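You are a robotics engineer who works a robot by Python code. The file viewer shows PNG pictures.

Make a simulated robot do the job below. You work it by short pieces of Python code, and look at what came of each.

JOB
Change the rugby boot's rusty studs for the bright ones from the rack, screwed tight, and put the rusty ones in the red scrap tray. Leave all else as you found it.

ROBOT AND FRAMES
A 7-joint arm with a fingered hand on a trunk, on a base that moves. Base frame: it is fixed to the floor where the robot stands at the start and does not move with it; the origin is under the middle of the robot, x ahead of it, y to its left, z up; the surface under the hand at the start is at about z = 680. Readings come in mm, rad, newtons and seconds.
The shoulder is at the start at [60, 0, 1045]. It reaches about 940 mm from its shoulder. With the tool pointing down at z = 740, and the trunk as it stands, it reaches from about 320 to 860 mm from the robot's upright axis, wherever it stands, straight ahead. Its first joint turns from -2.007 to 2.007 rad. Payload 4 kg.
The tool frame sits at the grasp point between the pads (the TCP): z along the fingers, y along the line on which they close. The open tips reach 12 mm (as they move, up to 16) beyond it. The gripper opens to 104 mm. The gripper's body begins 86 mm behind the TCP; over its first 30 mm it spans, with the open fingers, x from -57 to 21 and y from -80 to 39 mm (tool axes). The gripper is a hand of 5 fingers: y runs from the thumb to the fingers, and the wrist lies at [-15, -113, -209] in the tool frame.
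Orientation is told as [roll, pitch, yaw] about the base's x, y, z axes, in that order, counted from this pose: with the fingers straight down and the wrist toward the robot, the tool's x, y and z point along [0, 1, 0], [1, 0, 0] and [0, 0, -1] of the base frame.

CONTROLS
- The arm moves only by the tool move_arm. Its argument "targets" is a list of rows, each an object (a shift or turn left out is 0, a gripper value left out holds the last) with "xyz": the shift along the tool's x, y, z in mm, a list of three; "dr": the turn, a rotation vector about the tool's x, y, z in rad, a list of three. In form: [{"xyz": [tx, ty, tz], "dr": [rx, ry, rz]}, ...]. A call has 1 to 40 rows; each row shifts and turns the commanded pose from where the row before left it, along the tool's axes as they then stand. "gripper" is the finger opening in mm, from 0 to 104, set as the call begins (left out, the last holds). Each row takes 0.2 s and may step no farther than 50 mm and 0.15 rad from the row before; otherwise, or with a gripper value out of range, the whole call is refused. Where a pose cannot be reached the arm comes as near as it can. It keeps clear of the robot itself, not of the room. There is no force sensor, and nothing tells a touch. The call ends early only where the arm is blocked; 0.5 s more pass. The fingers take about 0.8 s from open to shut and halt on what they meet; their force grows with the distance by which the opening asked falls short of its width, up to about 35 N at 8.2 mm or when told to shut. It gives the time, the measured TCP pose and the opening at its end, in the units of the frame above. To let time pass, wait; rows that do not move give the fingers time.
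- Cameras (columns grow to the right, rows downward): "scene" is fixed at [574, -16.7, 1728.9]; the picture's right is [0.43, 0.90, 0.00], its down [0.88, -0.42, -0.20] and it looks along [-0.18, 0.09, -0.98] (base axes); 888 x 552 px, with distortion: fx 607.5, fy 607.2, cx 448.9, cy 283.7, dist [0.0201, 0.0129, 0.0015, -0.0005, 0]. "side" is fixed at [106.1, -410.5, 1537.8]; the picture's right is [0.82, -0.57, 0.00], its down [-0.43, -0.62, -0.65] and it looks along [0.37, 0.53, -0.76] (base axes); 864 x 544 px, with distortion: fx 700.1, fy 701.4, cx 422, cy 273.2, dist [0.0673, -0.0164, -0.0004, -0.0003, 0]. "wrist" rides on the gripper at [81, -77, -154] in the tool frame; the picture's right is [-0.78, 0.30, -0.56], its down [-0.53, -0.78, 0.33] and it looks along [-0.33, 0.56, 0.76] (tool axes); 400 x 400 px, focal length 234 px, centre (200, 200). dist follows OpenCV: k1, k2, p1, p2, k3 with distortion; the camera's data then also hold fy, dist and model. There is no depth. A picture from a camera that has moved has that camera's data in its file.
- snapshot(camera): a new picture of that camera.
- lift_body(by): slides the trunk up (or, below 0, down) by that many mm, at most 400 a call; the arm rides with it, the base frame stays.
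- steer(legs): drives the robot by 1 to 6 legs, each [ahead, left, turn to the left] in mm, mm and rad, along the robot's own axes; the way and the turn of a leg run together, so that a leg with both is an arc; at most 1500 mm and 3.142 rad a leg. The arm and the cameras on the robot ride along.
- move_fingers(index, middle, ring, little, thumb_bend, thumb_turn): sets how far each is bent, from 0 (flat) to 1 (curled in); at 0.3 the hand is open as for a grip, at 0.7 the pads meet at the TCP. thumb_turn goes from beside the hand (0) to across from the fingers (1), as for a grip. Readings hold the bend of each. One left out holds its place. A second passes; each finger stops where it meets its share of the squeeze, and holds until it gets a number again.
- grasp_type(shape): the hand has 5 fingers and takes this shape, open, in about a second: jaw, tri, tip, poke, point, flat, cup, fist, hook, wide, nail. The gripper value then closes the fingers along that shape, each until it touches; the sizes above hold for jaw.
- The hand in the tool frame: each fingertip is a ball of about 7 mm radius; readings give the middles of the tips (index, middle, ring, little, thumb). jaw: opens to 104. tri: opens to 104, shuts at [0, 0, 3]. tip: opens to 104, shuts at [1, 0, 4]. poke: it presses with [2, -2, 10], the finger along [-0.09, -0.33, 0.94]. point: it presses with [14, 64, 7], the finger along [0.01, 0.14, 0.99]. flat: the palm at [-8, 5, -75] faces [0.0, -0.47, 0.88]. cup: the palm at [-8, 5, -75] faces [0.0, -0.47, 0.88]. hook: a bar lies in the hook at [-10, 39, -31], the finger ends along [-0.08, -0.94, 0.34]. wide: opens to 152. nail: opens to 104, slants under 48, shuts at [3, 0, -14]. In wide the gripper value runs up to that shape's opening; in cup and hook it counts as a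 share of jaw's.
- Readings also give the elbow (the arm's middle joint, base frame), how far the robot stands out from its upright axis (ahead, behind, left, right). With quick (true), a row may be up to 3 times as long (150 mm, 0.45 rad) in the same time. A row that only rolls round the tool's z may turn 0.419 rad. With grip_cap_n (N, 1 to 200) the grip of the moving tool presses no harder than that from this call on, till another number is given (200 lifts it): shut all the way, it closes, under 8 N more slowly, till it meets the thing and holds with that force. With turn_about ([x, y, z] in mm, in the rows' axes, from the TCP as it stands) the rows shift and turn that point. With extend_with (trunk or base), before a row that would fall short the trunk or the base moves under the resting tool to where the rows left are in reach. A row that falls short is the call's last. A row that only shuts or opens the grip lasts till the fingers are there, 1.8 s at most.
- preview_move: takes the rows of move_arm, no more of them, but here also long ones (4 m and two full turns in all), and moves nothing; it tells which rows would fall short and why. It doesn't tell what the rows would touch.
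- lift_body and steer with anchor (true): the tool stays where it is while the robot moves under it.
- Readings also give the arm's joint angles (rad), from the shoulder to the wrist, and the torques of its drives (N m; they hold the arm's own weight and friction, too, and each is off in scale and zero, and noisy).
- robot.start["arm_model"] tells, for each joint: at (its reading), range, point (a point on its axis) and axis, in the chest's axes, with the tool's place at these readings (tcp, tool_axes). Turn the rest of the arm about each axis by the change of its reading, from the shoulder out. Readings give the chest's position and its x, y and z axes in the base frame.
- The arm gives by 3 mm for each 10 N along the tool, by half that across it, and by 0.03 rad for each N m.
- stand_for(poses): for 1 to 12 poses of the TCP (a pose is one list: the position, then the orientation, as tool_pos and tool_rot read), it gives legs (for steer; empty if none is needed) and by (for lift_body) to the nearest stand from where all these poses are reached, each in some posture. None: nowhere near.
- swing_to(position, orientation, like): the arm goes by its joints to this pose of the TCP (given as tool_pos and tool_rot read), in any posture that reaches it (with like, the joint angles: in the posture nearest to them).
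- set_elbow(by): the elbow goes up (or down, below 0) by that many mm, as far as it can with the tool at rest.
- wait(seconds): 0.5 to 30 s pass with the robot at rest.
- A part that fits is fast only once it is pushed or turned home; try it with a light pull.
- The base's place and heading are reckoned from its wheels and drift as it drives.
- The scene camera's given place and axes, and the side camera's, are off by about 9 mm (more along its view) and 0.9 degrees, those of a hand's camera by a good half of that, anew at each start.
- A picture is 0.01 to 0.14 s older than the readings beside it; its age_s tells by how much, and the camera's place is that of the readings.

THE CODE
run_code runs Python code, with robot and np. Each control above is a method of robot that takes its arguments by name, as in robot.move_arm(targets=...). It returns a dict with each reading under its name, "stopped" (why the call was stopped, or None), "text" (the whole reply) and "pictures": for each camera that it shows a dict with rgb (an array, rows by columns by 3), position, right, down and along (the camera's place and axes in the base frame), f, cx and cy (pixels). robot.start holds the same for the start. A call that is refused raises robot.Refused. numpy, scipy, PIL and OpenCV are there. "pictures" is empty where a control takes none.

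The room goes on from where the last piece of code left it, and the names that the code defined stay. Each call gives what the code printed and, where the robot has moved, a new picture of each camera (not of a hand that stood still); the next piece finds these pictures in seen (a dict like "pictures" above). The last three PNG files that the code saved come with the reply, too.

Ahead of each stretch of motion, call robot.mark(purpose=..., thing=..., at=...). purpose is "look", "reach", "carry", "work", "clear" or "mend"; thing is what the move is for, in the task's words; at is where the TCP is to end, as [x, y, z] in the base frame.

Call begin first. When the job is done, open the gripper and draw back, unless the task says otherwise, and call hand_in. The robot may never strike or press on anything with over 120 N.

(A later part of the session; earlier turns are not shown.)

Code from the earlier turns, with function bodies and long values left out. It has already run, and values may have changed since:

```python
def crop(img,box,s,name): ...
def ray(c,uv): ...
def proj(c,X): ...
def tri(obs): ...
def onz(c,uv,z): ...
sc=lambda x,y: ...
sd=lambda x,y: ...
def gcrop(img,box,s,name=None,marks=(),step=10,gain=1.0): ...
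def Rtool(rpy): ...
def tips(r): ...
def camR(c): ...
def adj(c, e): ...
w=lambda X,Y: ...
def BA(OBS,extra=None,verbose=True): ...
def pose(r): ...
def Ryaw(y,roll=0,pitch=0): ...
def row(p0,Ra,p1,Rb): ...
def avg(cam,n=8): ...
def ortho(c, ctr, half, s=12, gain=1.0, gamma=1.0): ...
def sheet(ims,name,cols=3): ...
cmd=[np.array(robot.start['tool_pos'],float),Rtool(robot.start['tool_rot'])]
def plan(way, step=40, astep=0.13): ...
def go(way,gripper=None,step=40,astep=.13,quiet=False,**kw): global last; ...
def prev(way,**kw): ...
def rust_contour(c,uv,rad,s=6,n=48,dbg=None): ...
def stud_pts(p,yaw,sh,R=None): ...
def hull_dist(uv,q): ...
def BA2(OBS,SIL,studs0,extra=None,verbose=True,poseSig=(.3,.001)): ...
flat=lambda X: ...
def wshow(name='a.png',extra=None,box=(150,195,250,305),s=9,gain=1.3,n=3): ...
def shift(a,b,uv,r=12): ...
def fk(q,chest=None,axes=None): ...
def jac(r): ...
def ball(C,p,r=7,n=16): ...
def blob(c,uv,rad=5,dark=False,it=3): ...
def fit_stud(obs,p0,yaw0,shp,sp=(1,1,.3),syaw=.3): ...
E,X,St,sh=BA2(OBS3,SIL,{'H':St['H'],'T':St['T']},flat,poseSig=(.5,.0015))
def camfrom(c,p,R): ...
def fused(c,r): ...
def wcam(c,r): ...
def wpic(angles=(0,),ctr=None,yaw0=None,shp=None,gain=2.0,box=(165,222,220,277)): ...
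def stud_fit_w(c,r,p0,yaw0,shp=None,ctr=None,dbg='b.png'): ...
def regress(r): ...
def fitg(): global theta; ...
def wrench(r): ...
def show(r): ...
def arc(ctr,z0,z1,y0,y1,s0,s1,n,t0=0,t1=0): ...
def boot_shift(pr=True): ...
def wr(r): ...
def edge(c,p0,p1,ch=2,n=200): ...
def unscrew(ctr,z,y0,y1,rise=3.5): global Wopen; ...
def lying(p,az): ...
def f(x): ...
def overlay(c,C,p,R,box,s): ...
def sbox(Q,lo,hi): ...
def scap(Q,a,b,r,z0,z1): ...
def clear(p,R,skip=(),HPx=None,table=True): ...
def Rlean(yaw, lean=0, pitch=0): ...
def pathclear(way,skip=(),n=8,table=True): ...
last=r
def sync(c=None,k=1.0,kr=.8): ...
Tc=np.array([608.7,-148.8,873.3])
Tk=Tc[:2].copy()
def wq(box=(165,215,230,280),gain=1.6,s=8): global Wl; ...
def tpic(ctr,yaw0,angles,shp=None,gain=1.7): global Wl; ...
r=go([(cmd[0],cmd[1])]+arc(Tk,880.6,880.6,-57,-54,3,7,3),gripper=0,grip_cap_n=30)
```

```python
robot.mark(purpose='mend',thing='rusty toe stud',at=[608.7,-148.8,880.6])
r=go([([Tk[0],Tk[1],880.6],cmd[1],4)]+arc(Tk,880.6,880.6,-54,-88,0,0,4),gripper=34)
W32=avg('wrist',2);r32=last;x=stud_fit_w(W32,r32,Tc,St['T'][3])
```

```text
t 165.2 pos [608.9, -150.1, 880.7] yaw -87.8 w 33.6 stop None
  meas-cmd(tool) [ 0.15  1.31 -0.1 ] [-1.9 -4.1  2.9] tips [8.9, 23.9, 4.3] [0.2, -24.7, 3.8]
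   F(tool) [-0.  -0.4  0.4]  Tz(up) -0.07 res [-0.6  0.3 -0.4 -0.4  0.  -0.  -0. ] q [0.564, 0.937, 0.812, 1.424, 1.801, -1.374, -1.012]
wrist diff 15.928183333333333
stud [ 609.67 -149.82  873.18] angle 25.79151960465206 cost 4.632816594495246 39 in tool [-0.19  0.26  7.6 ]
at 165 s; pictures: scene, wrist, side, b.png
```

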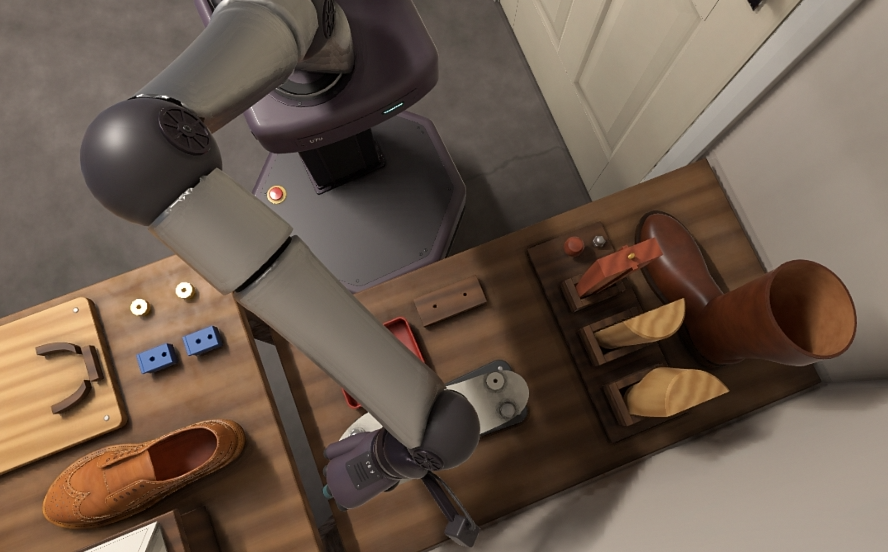

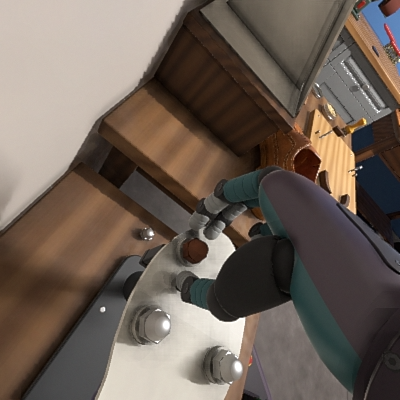

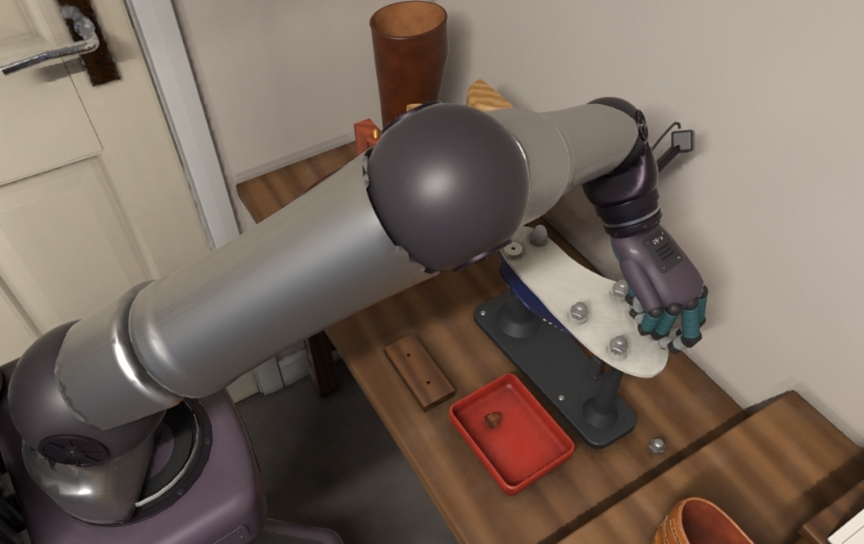

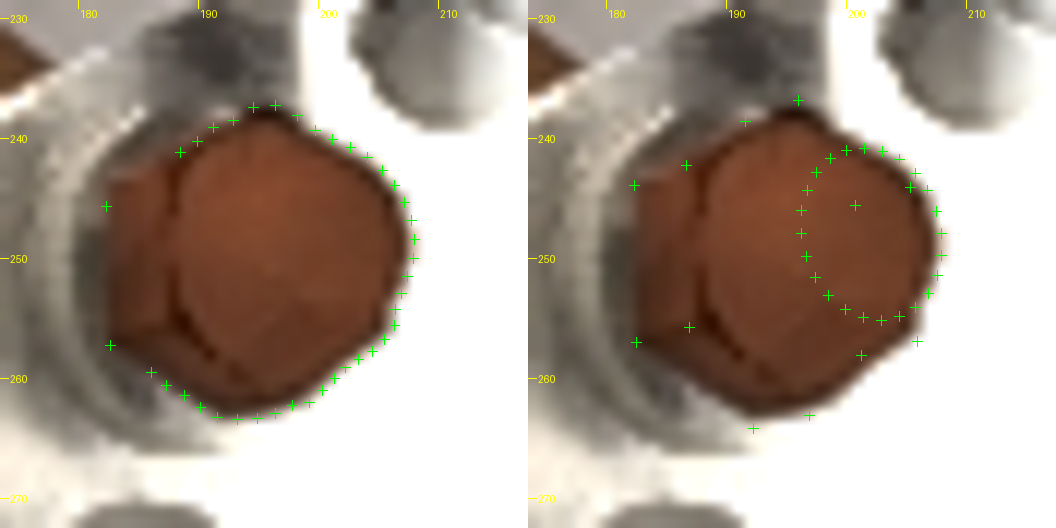

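```python
Tc=np.array([609.3,-149.3,873.3])
robot.mark(purpose='work',thing='rusty toe stud',at=[606.2,-149,880.2])
r=go([(cmd[0]+cmd[1]@[-2.7,.5,.5],cmd[1])],grip_cap_n=22)
r=robot.move_fingers(index=.9,middle=.42,thumb_bend=.9);last=r;show(r);print(r['fingertips'],r['bend'])
tpic(Tc,25,(0,15,30))
```

```text
t 165.7 pos [607.0, -150.3, 878.8] yaw -88.0 w 33.6 stop None
  meas-cmd(tool) [0.94 0.93 1.31] [-3.8 -6.1 -0.1] tips [8.9, 23.9, 4.3] [0.2, -24.7, 3.8]
   F(tool) [ 0.1  0.2 -0.1]  Tz(up) 0.04 res [ 0.4 -0.6  0.1  0.4  0.   0.   0. ] q [0.567, 0.934, 0.81, 1.435, 1.801, -1.372, -1.007]
t 166.7 pos [605.8, -145.3, 878.4] yaw -87.8 w 13.4 stop None
  meas-cmd(tool) [-0.06 -4.1   1.7 ] [-1.  -1.   3.9] tips [7.7, 18.7, 3.2] [2.3, -8.0, 1.5]
   F(tool) [ 1.6  7.8 -1.8]  Tz(up) 0.01 res [-0.1  0.1 -0.1 -0.2  0.  -0.  -0. ] q [0.564, 0.935, 0.812, 1.436, 1.803, -1.374, -1.004]
[[7.7, 18.7, 3.2], [-10.7, 43.1, 4.1], [-25.0, -7.0, -55.4], [-37.0, -7.6, -62.5], [2.3, -8.0, 1.5]] [0.62, 0.42, 0.95, 0.97, 0.63, 1.0]
at 167 s; pictures: scene, wrist, side, a.png
```

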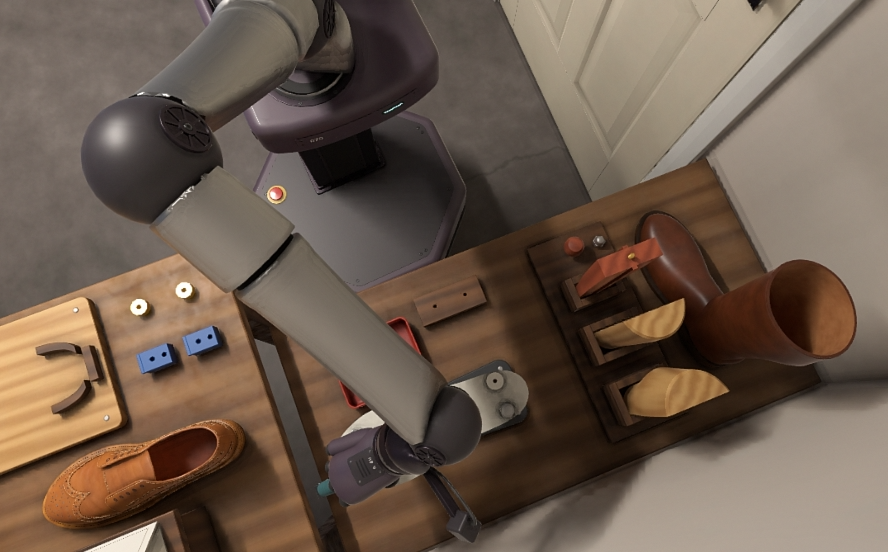

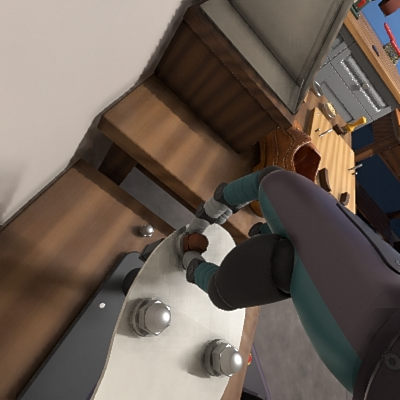

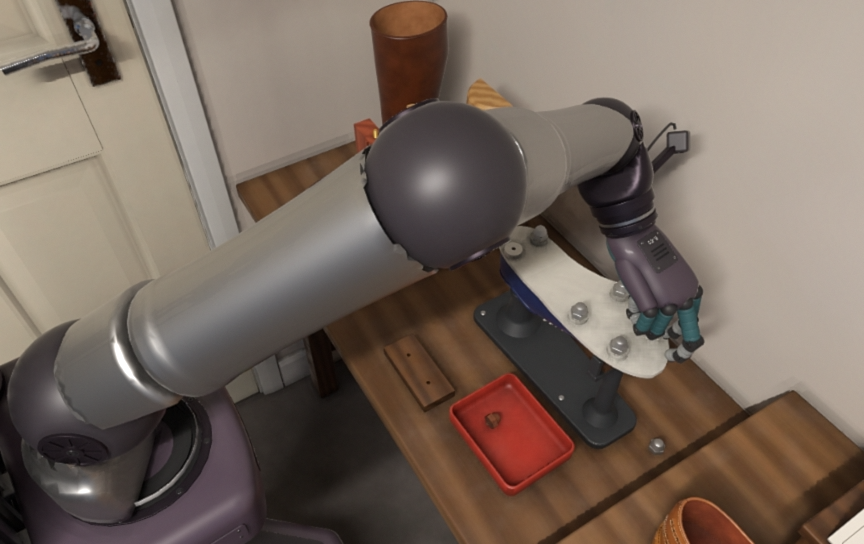

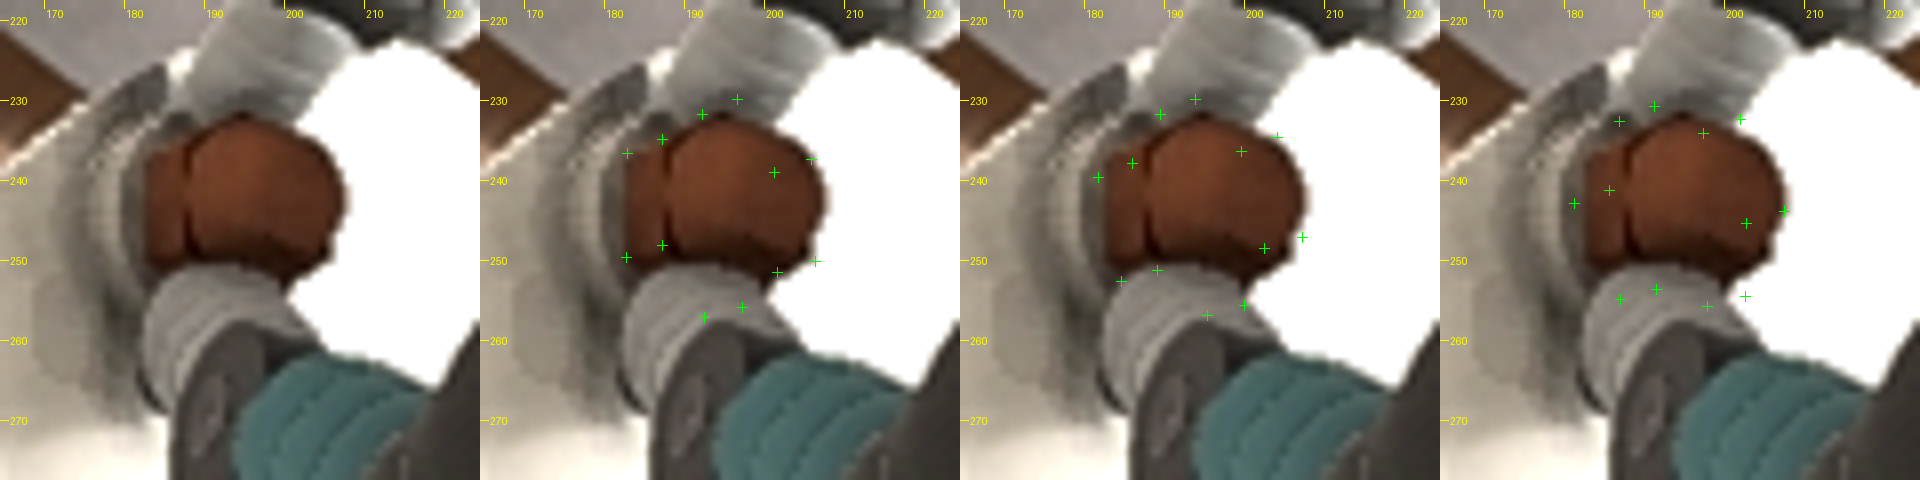

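```python
r=go([(cmd[0],cmd[1])],grip_cap_n=200);print(r['bend'])
r=robot.move_fingers(index=1.0,thumb_bend=1.0);last=r;show(r);print(r['fingertips'],r['bend'])
tpic(Tc,25,(0,15,30))
```

```text
t 167.0 pos [605.8, -145.2, 878.4] yaw -87.8 w 13.4 stop None
  meas-cmd(tool) [-0.06 -4.2   1.69] [-3.  -1.1  3.9] tips [7.7, 18.7, 3.2] [2.3, -8.0, 1.5]
   F(tool) [ 1.5  8.2 -1.9]  Tz(up) 0.03 res [ 0.3 -0.1  0.  -0.3  0.1  0.  -0. ] q [0.562, 0.935, 0.812, 1.436, 1.803, -1.374, -1.002]
[0.62, 0.42, 0.95, 0.97, 0.63, 1.0]
t 168.1 pos [607.0, -145.8, 880.4] yaw -87.8 w 13.7 stop None
  meas-cmd(tool) [ 1.12 -3.55 -0.3 ] [-0.9 -3.   3.9] tips [7.7, 18.2, 4.9] [0.7, -10.7, 4.4]
   F(tool) [0.1 7.5 3.3]  Tz(up) 0.09 res [ 0.5 -0.1  0.2 -0.4  0.1  0.  -0. ] q [0.564, 0.932, 0.813, 1.435, 1.805, -1.374, -1.007]
[[7.7, 18.2, 4.9], [-10.7, 43.1, 4.1], [-25.0, -7.0, -55.4], [-37.0, -7.6, -62.5], [0.7, -10.7, 4.4]] [0.61, 0.42, 0.95, 0.97, 0.71, 1.0]
at 168 s; pictures: scene, wrist, side, a.png
```

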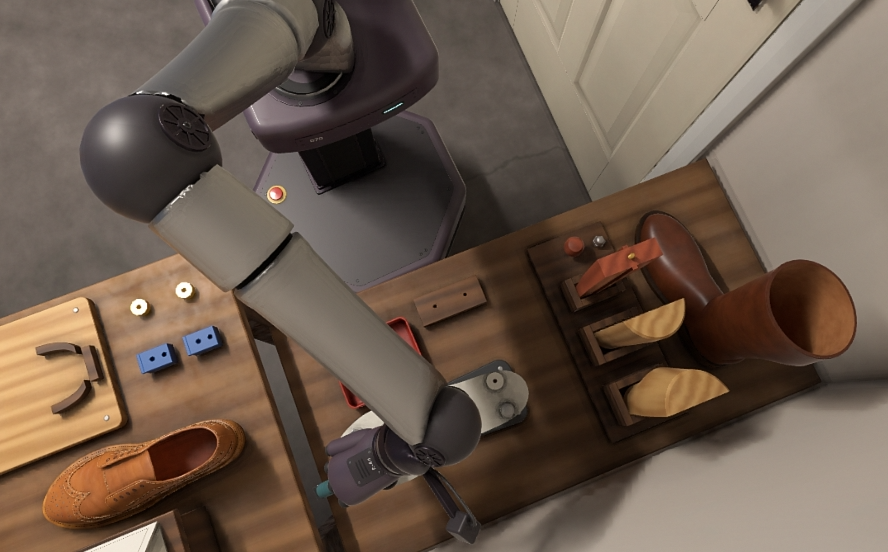

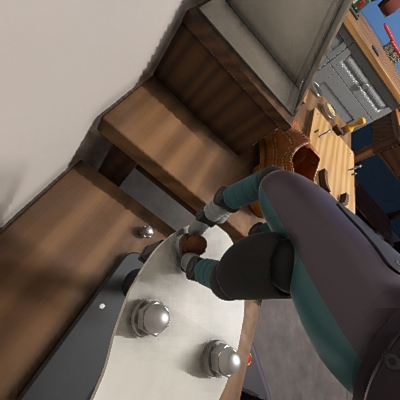

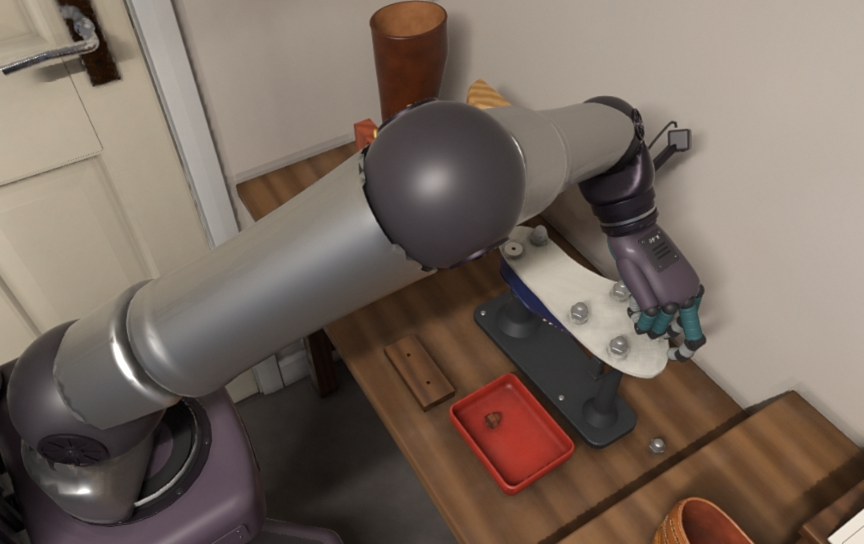

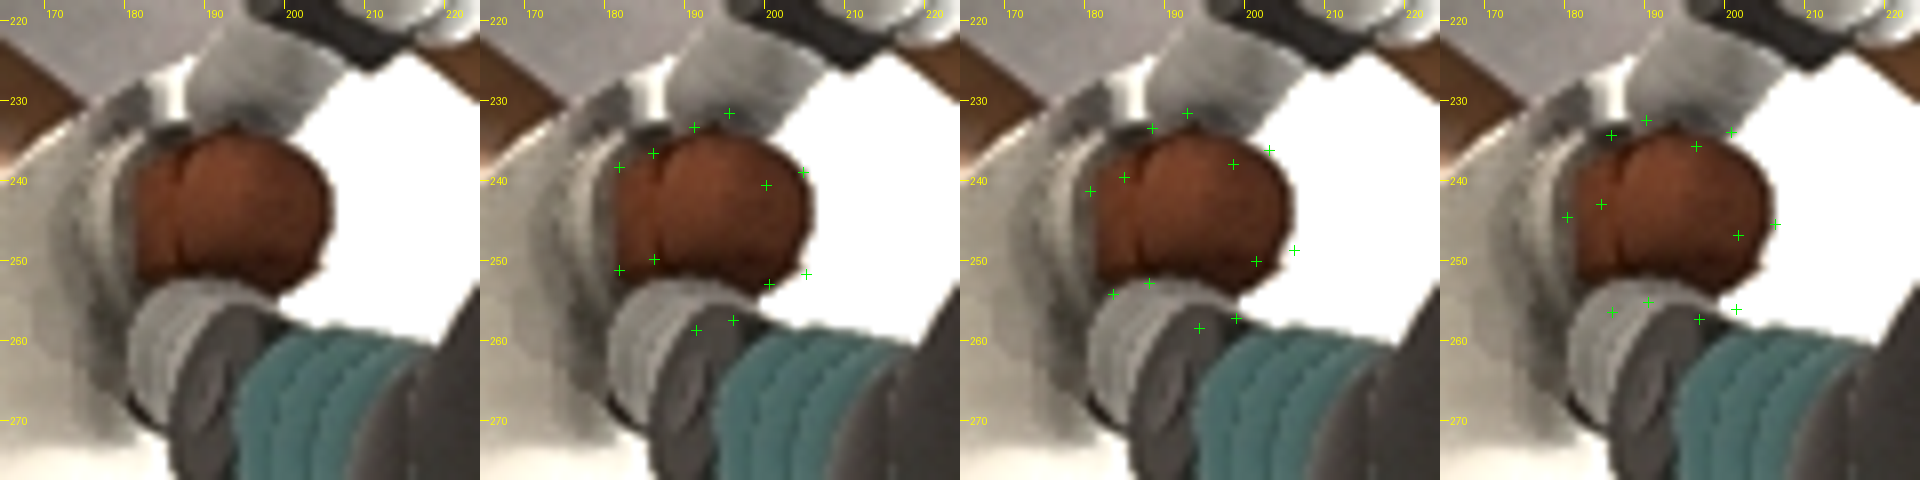

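```python
robot.mark(purpose='reach',thing='rusty toe stud',at=[609,-149.2,880.3])
r=go([(cmd[0],cmd[1]),([608.5,-149.2,910],cmd[1],15)],gripper=36,quiet=True)
r=robot.grasp_type(shape='tip');last=r
sync()
Tk=np.array([609.0,-149.2])
r=go([([Tk[0],Tk[1],908],Rlean(-87)),([Tk[0],Tk[1],904],Rlean(-87)),([Tk[0],Tk[1],888],Rlean(-87),8),([Tk[0],Tk[1],880.3],Rlean(-87),4)],gripper=33)
W33=avg('wrist',2);r33=last;x=stud_fit_w(W33,r33,Tc,St['T'][3])
```

```text
sync [ 0.82 -0.24 -0.1 ] [-2.1 -3.8  2.8]
t 173.8 pos [609.9, -149.2, 880.8] yaw -87.3 w 31.9 stop None
  meas-cmd(tool) [ 0.9   0.04 -0.5 ] [-1.8 -4.1 -5.6] tips [0.6, 20.4, 4.1] [0.5, -22.9, 2.1]
   F(tool) [ 0.1 -0.   0.2]  Tz(up) -0.02 res [-0.1  0.  -0.1 -0.1  0.  -0.  -0. ] q [0.564, 0.934, 0.808, 1.428, 1.803, -1.368, -1.021]
wrist diff 2.6976
stud [ 609.69 -149.16  873.35] angle 29.487373968018506 cost 21.637782209549847 41 in tool [0.85 0.13 7.87]
at 174 s; pictures: scene, wrist, side, b.png
```

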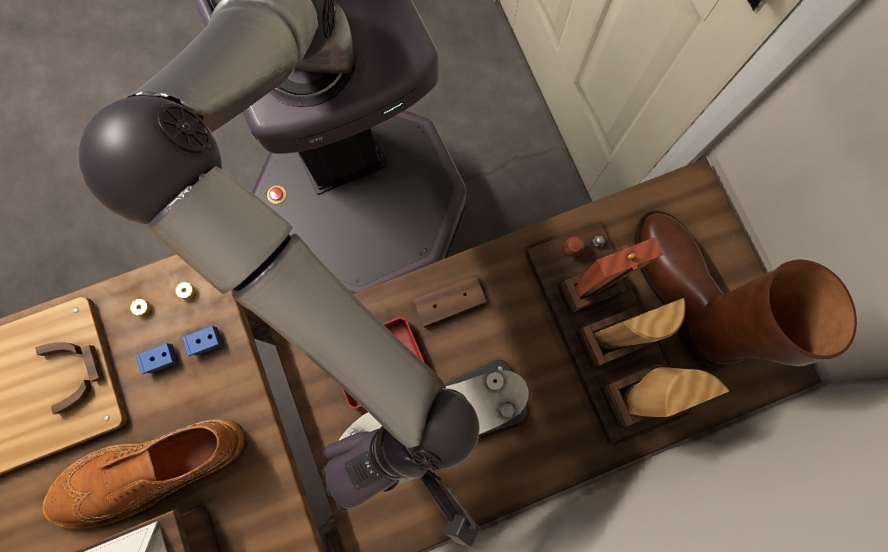

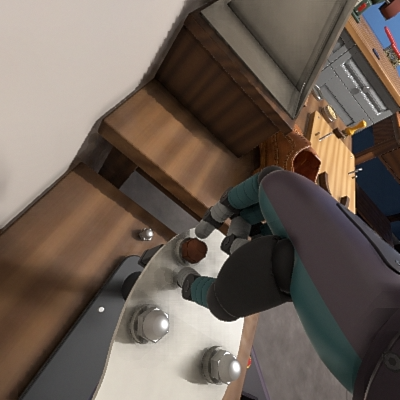

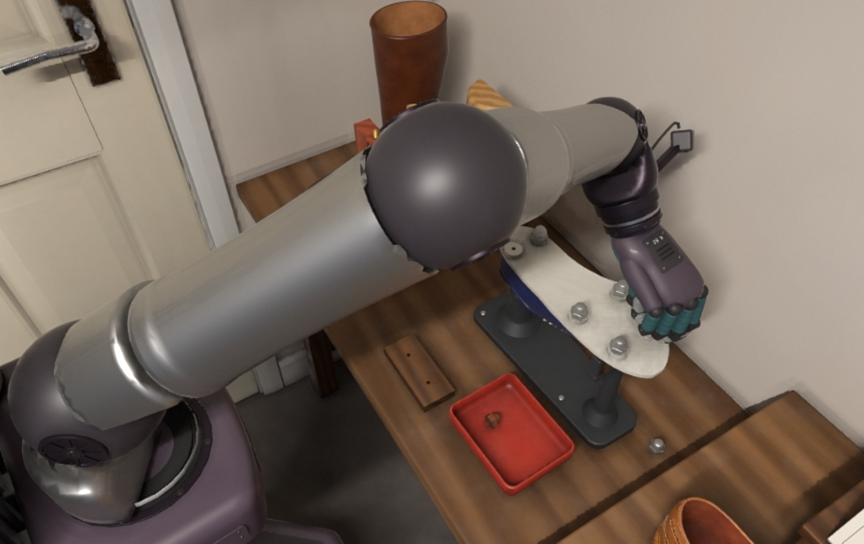

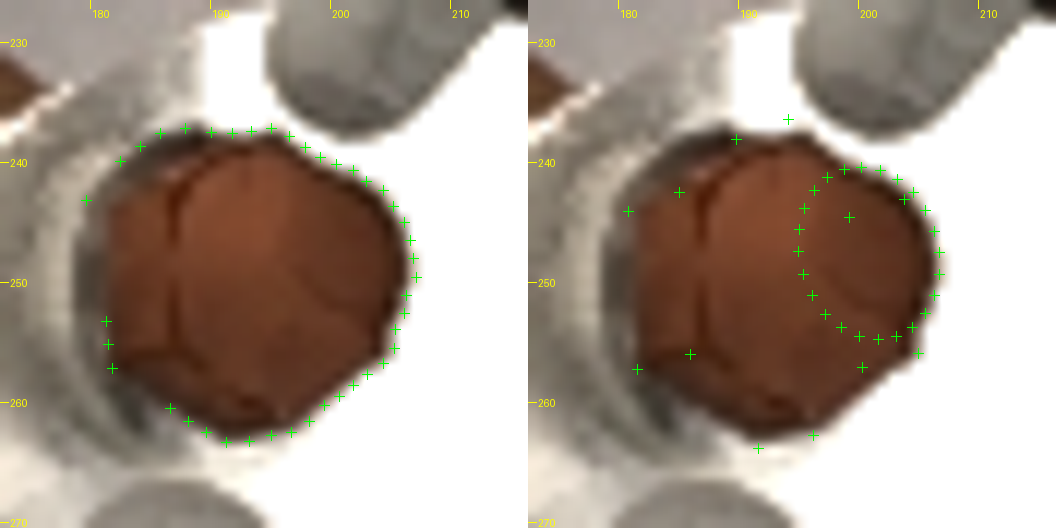

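```python
robot.mark(purpose='work',thing='rusty toe stud',at=[609.3,-149.2,879.8])
Tk=np.array([609.3,-149.4])
r=go(arc(Tk,879.7,879.7,-87,-87,0,0,1),gripper=0,grip_cap_n=200)
r=go(arc(Tk,879.7,879.7,-87,-77,0,5.5,3))
tpic(Tc+[1,0,0],27,(0,8,16))
```

```text
t 175.3 pos [609.8, -149.4, 880.4] yaw -87.4 w 14.9 stop None
  meas-cmd(tool) [ 0.5   0.03 -0.7 ] [-3.9 -2.2 -6.6] tips [1.1, 14.1, 2.8] [0.2, -14.9, 2.6]
   F(tool) [ 0.8 -1.8  1.4]  Tz(up) -0.03 res [-0.4  0.1 -0.2 -0.  -0.  -0.   0. ] q [0.564, 0.934, 0.808, 1.428, 1.801, -1.37, -1.019]
t 176.5 pos [609.9, -148.3, 880.7] yaw -78.0 w 13.8 stop None
  meas-cmd(tool) [-4.69 -0.85 -0.97] [ -3.3   5.4 -17.1] tips [0.2, 13.0, 3.7] [1.1, -14.4, 3.4]
   F(tool) [13.5  1.2  4.5]  Tz(up) 0.17 res [ 0.2 -0.9 -0.4  0.4  0.   0.1 -0. ] q [0.599, 0.916, 0.822, 1.482, 1.747, -1.278, -1.127]
at 177 s; pictures: scene, wrist, side, a.png
```

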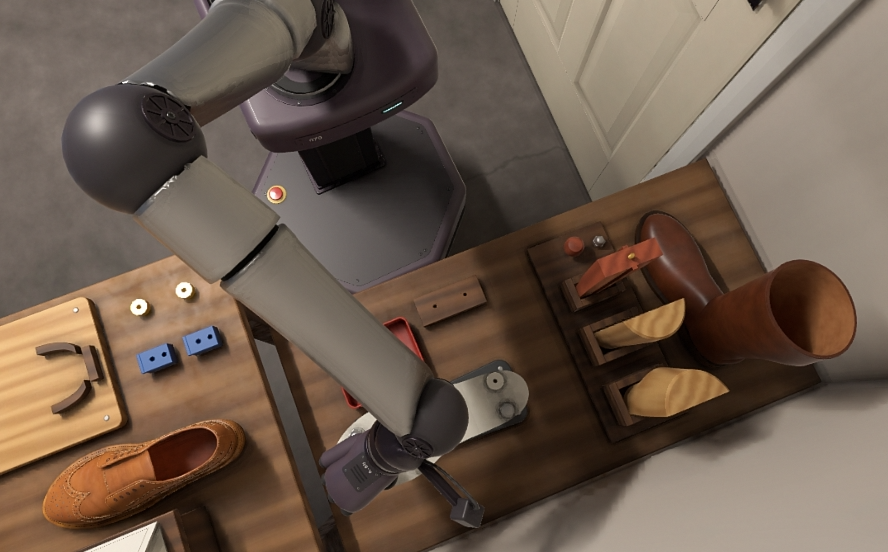

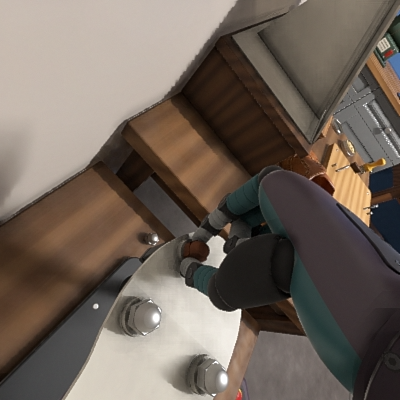

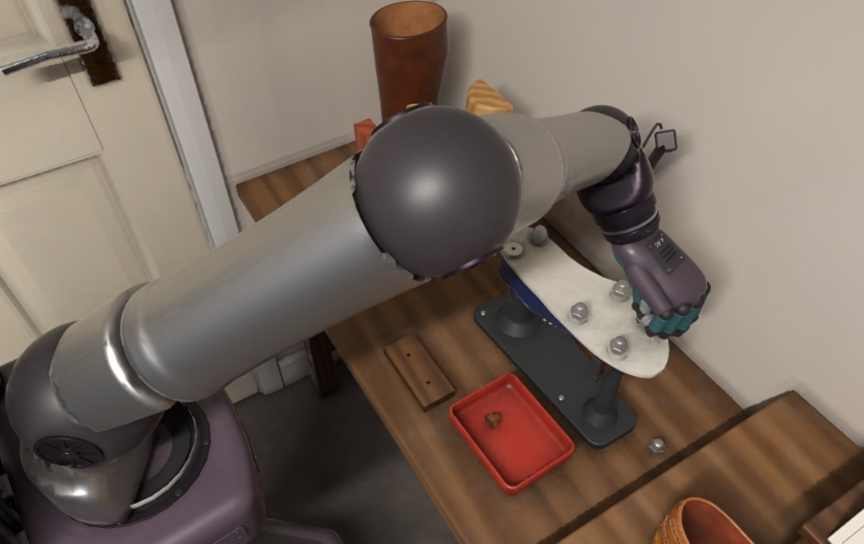

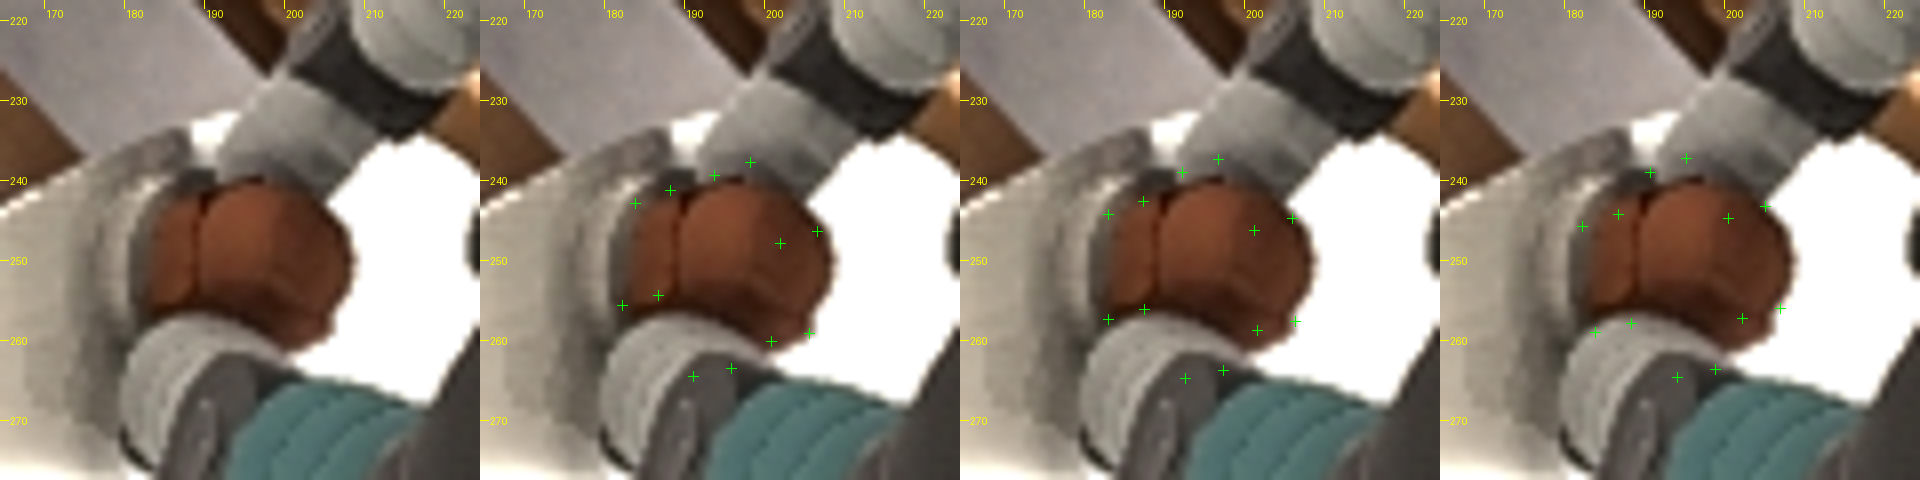

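```python
r=go(arc(Tk,879.7,880.2,-77,-71,5.5,8.5,2))
tpic(Tc+[1.3,0.3,0],27,(0,10,20))
```

```text
t 177.6 pos [617.0, -146.0, 879.7] yaw -71.4 w 9.5 stop None
  meas-cmd(tool) [-0.11 -0.71  0.5 ] [-9.5  3.1 -6.8] tips [1.3, 11.3, 3.3] [-0.6, -11.9, 2.1]
   F(tool) [3.1 1.  0.7]  Tz(up) 0.03 res [ 0.5 -0.8 -0.2  0.2  0.1  0.1 -0. ] q [0.618, 0.904, 0.833, 1.515, 1.705, -1.211, -1.192]
at 178 s; pictures: scene, wrist, side, a.png
```

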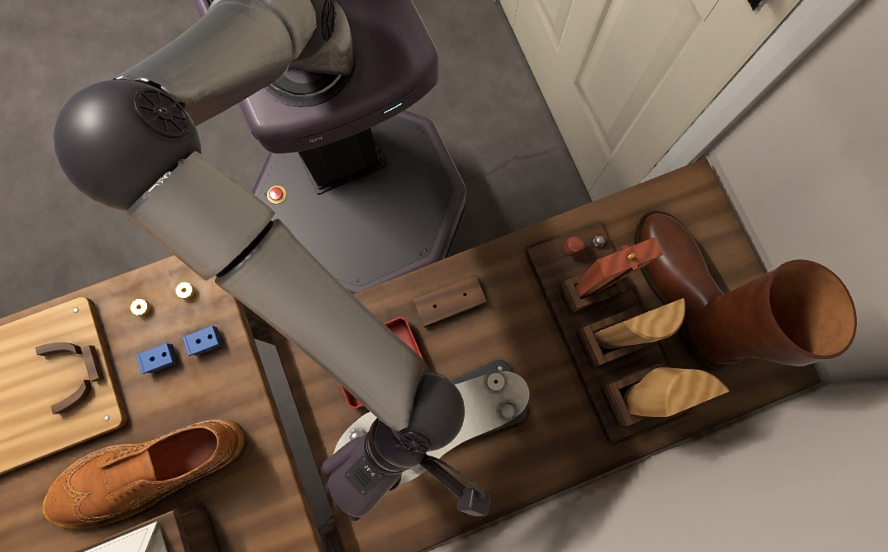

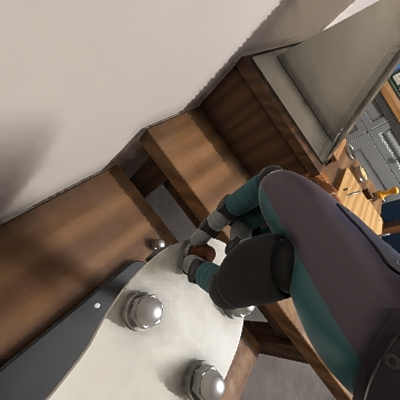

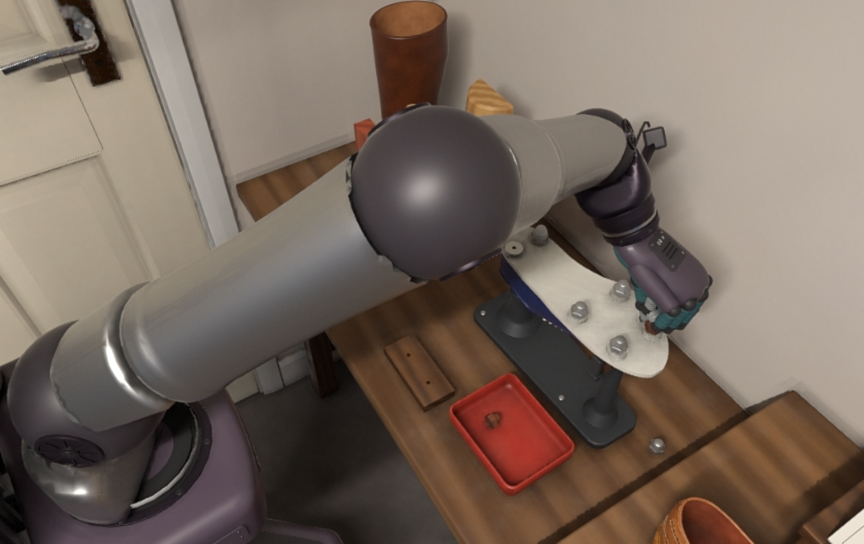

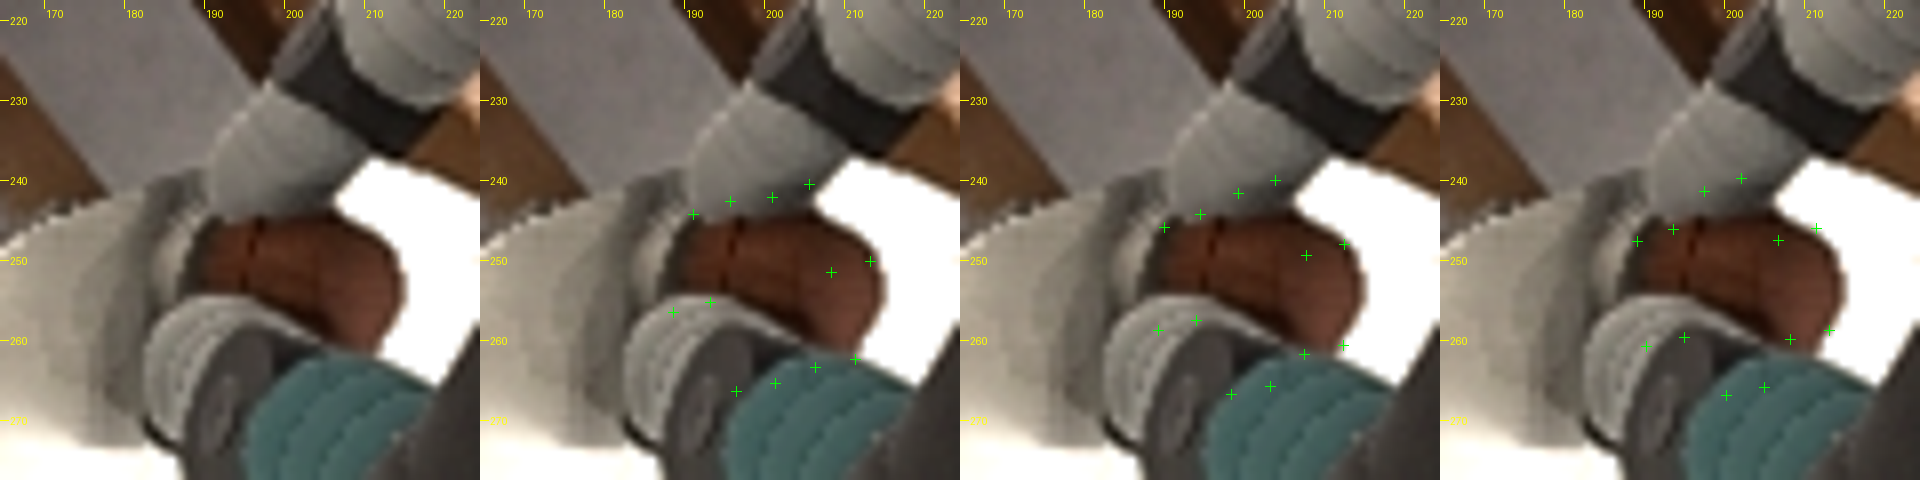

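```python
robot.mark(purpose='mend',thing='rusty toe stud',at=[608.6,-149.2,879.8])
r=go([(cmd[0],cmd[1])]+arc(Tk,880,879.7,-71,-101,2,-.6,4),gripper=33)
W34=avg('wrist',2);r34=last;x=stud_fit_w(W34,r34,Tc,St['T'][3])
```

```text
t 179.9 pos [608.6, -147.9, 880.0] yaw -101.3 w 35.4 stop None
  meas-cmd(tool) [-0.38 -1.34 -0.3 ] [-0.6 -2.9 -5.2] tips [0.6, 23.6, 4.1] [0.3, -24.7, 3.2]
   F(tool) [-0.2 -0.4  0. ]  Tz(up) -0.08 res [-0.5  0.3 -0.4 -0.4  0.  -0.  -0. ] q [0.51, 0.984, 0.789, 1.306, 1.888, -1.513, -0.887]
wrist diff 0.8006583333333334
stud [ 609.4  -147.41  873.22] angle 27.273582309352435 cost 2.8510696846191657 38 in tool [ 0.92 -0.29  6.85]
at 180 s; pictures: scene, wrist, side, b.png
```

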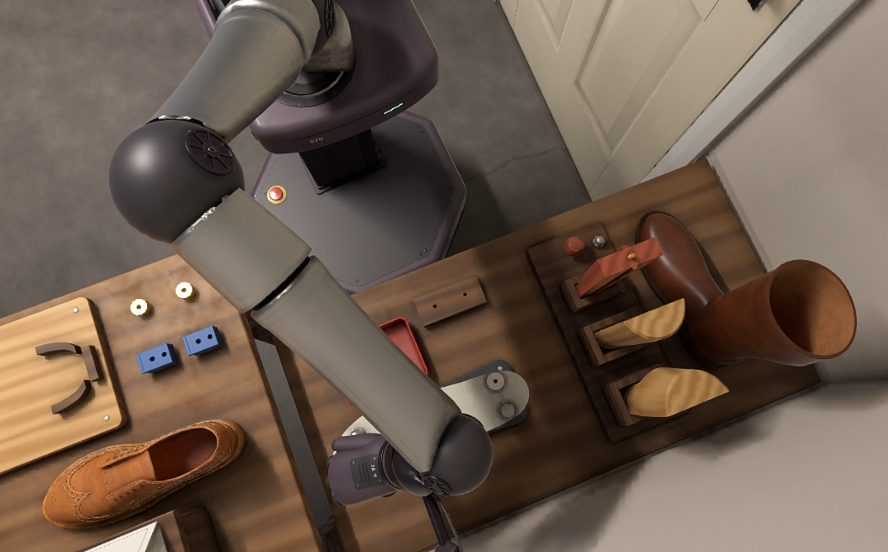

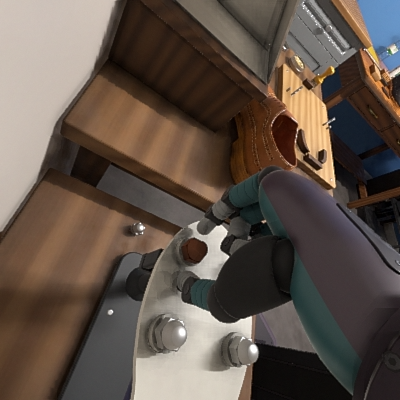

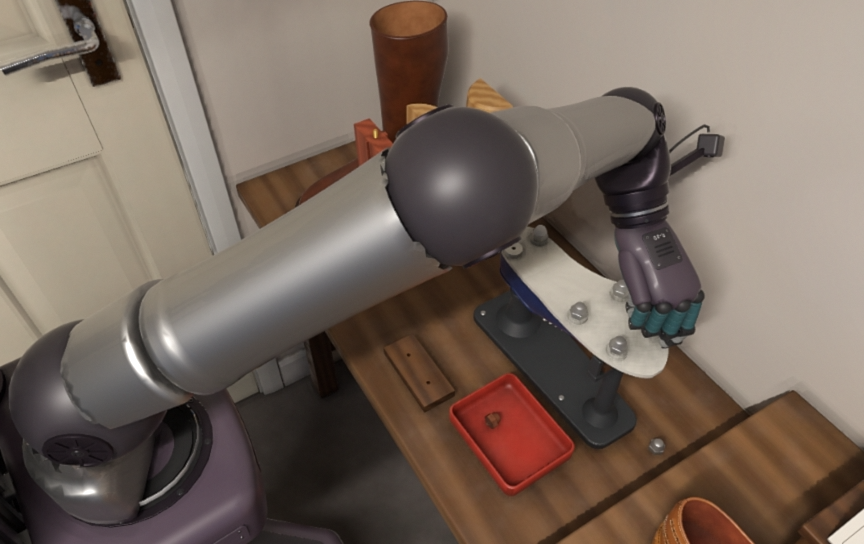

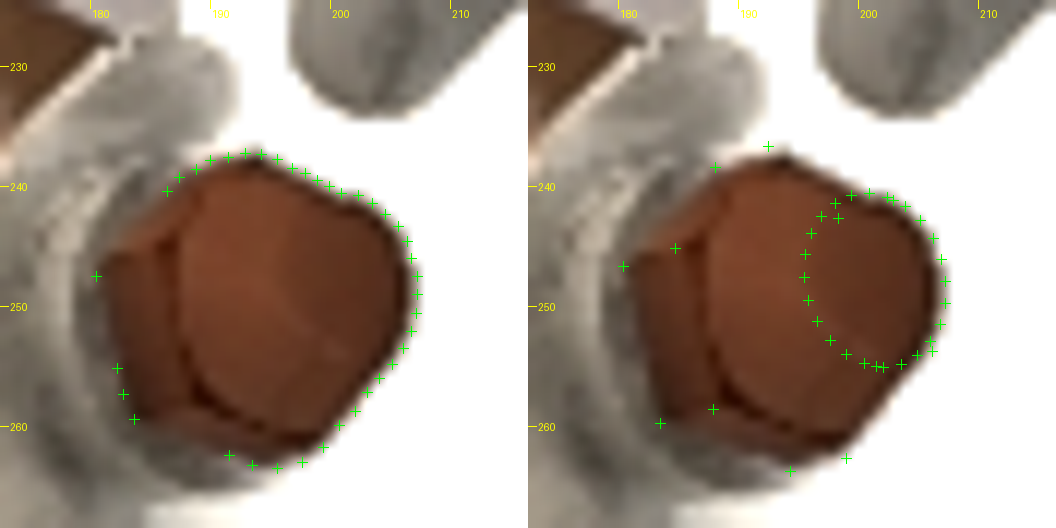

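```python
robot.mark(purpose='work',thing='rusty toe stud',at=[609.3,-149.2,879.8])
r=go([(cmd[0],cmd[1])],gripper=0,grip_cap_n=200)
r=go(arc(Tk,879.7,879.7,-101,-61,-.6,0,6))
Tc=np.array([609.3,-148.3,873.3])
tpic(Tc+[.7,0.3,0],27,(0,10,20))
```

```text
t 181.8 pos [608.4, -148.4, 879.7] yaw -101.4 w 16.2 stop None
  meas-cmd(tool) [-0.48 -0.81 -0.  ] [-1.2 -0.8 -7.2] tips [1.3, 13.6, 4.1] [-0.5, -14.8, 3.1]
   F(tool) [ 0.8 -2.3  0.9]  Tz(up) 0.05 res [-0.3  0.1 -0.3 -0.3  0.  -0.  -0. ] q [0.51, 0.986, 0.787, 1.304, 1.888, -1.513, -0.887]
t 183.5 pos [607.2, -149.9, 880.1] yaw -61.5 w 13.5 stop None
  meas-cmd(tool) [-2.08 -0.56 -0.4 ] [-5.3 -2.9 -8.3] tips [1.5, 12.9, 4.0] [5.0, -14.2, 3.1]
   F(tool) [7.5 1.  4.1]  Tz(up) 0.34 res [ 0.3 -0.6 -0.1  0.3 -0.   0.1 -0. ] q [0.7, 0.864, 0.862, 1.613, 1.648, -1.082, -1.29]
at 184 s; pictures: scene, wrist, side, a.png
```

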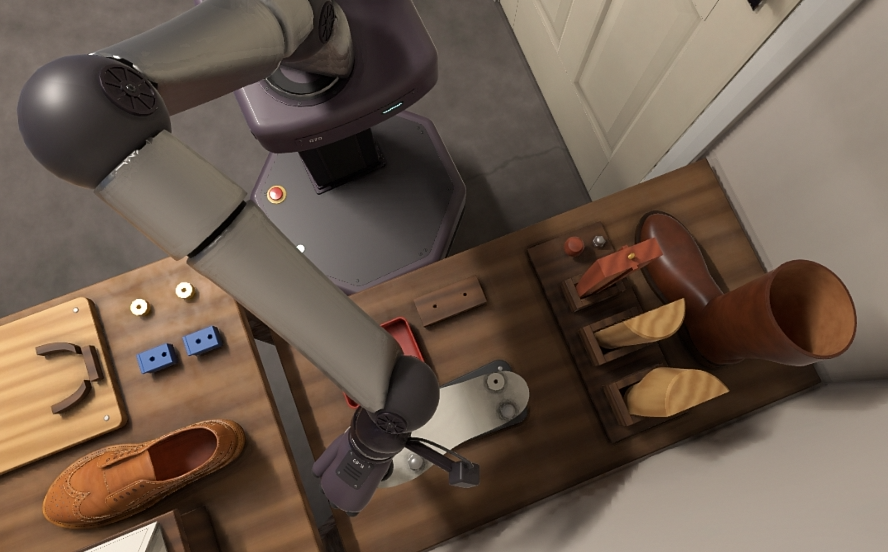

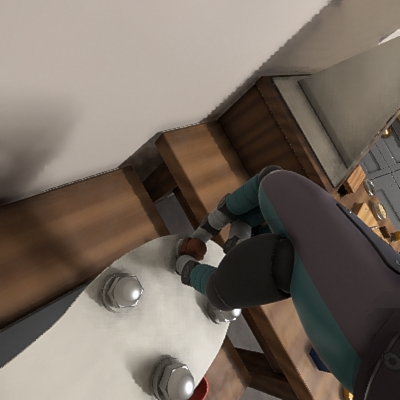

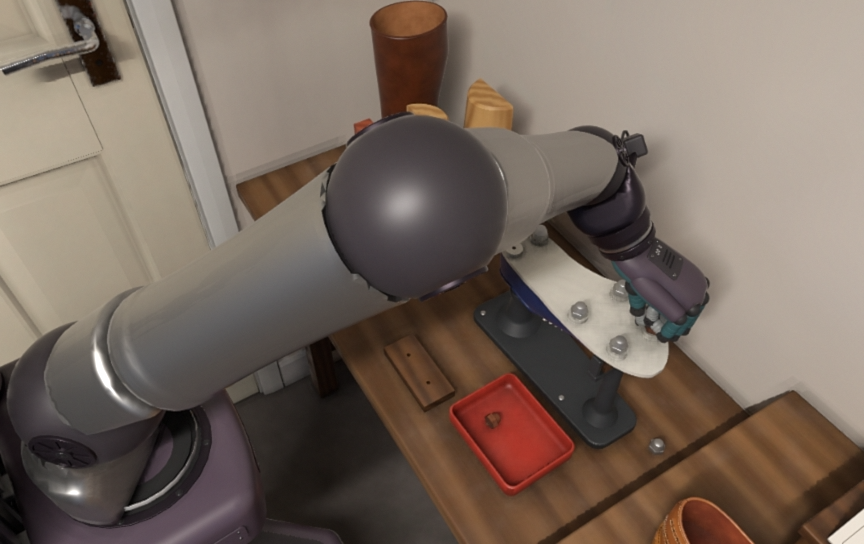

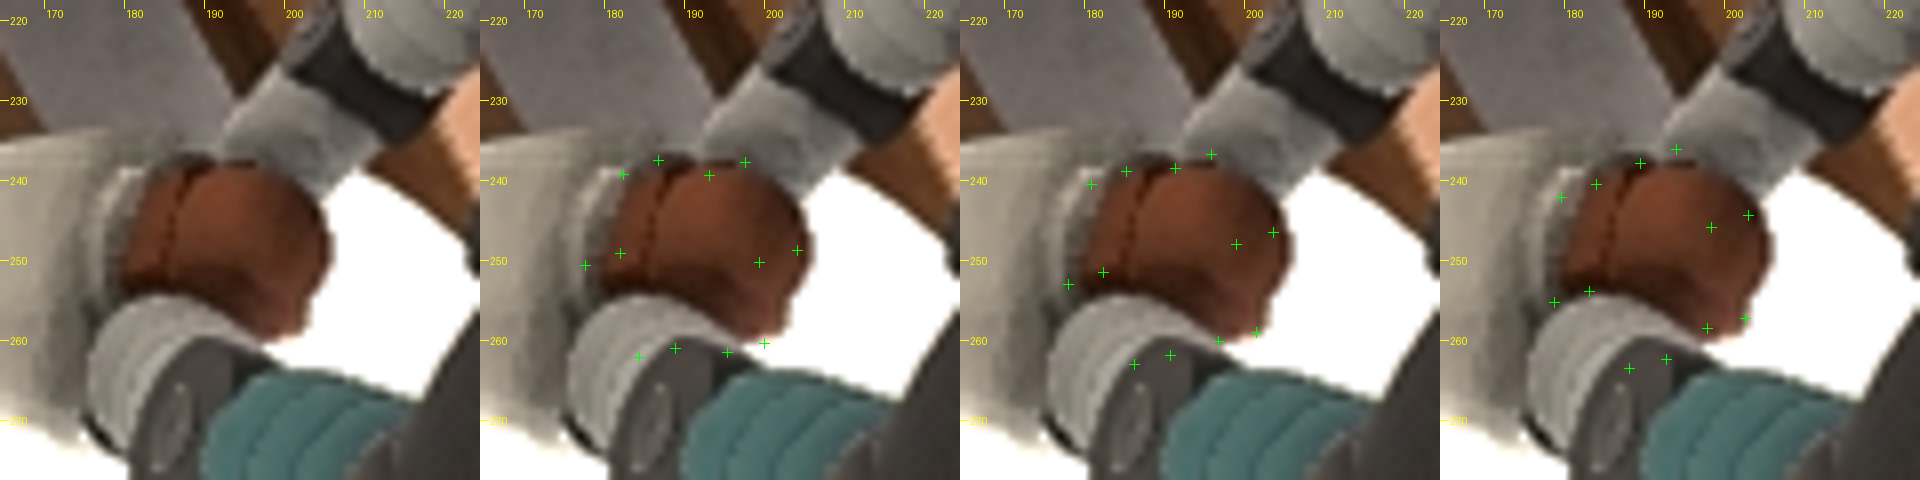

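```python
r=go(arc(Tk,879.7,879.9,-61,-51,0,1.5,3))
tpic(Tc+[0,0,0],27,(8,16,24))
```

```text
t 184.8 pos [610.7, -149.2, 880.4] yaw -51.6 w 11.1 stop None
  meas-cmd(tool) [-0.28  0.73 -0.49] [ -8.3  -4.1 -10.9] tips [1.1, 10.9, 3.5] [-3.0, -13.2, 1.1]
   F(tool) [ 1.4 -0.4  4.3]  Tz(up) 0.04 res [ 0.2  0.4  0.4  0.2 -0.1 -0.   0. ] q [0.764, 0.859, 0.901, 1.658, 1.587, -0.984, -1.403]
at 185 s; pictures: scene, wrist, side, a.png
```

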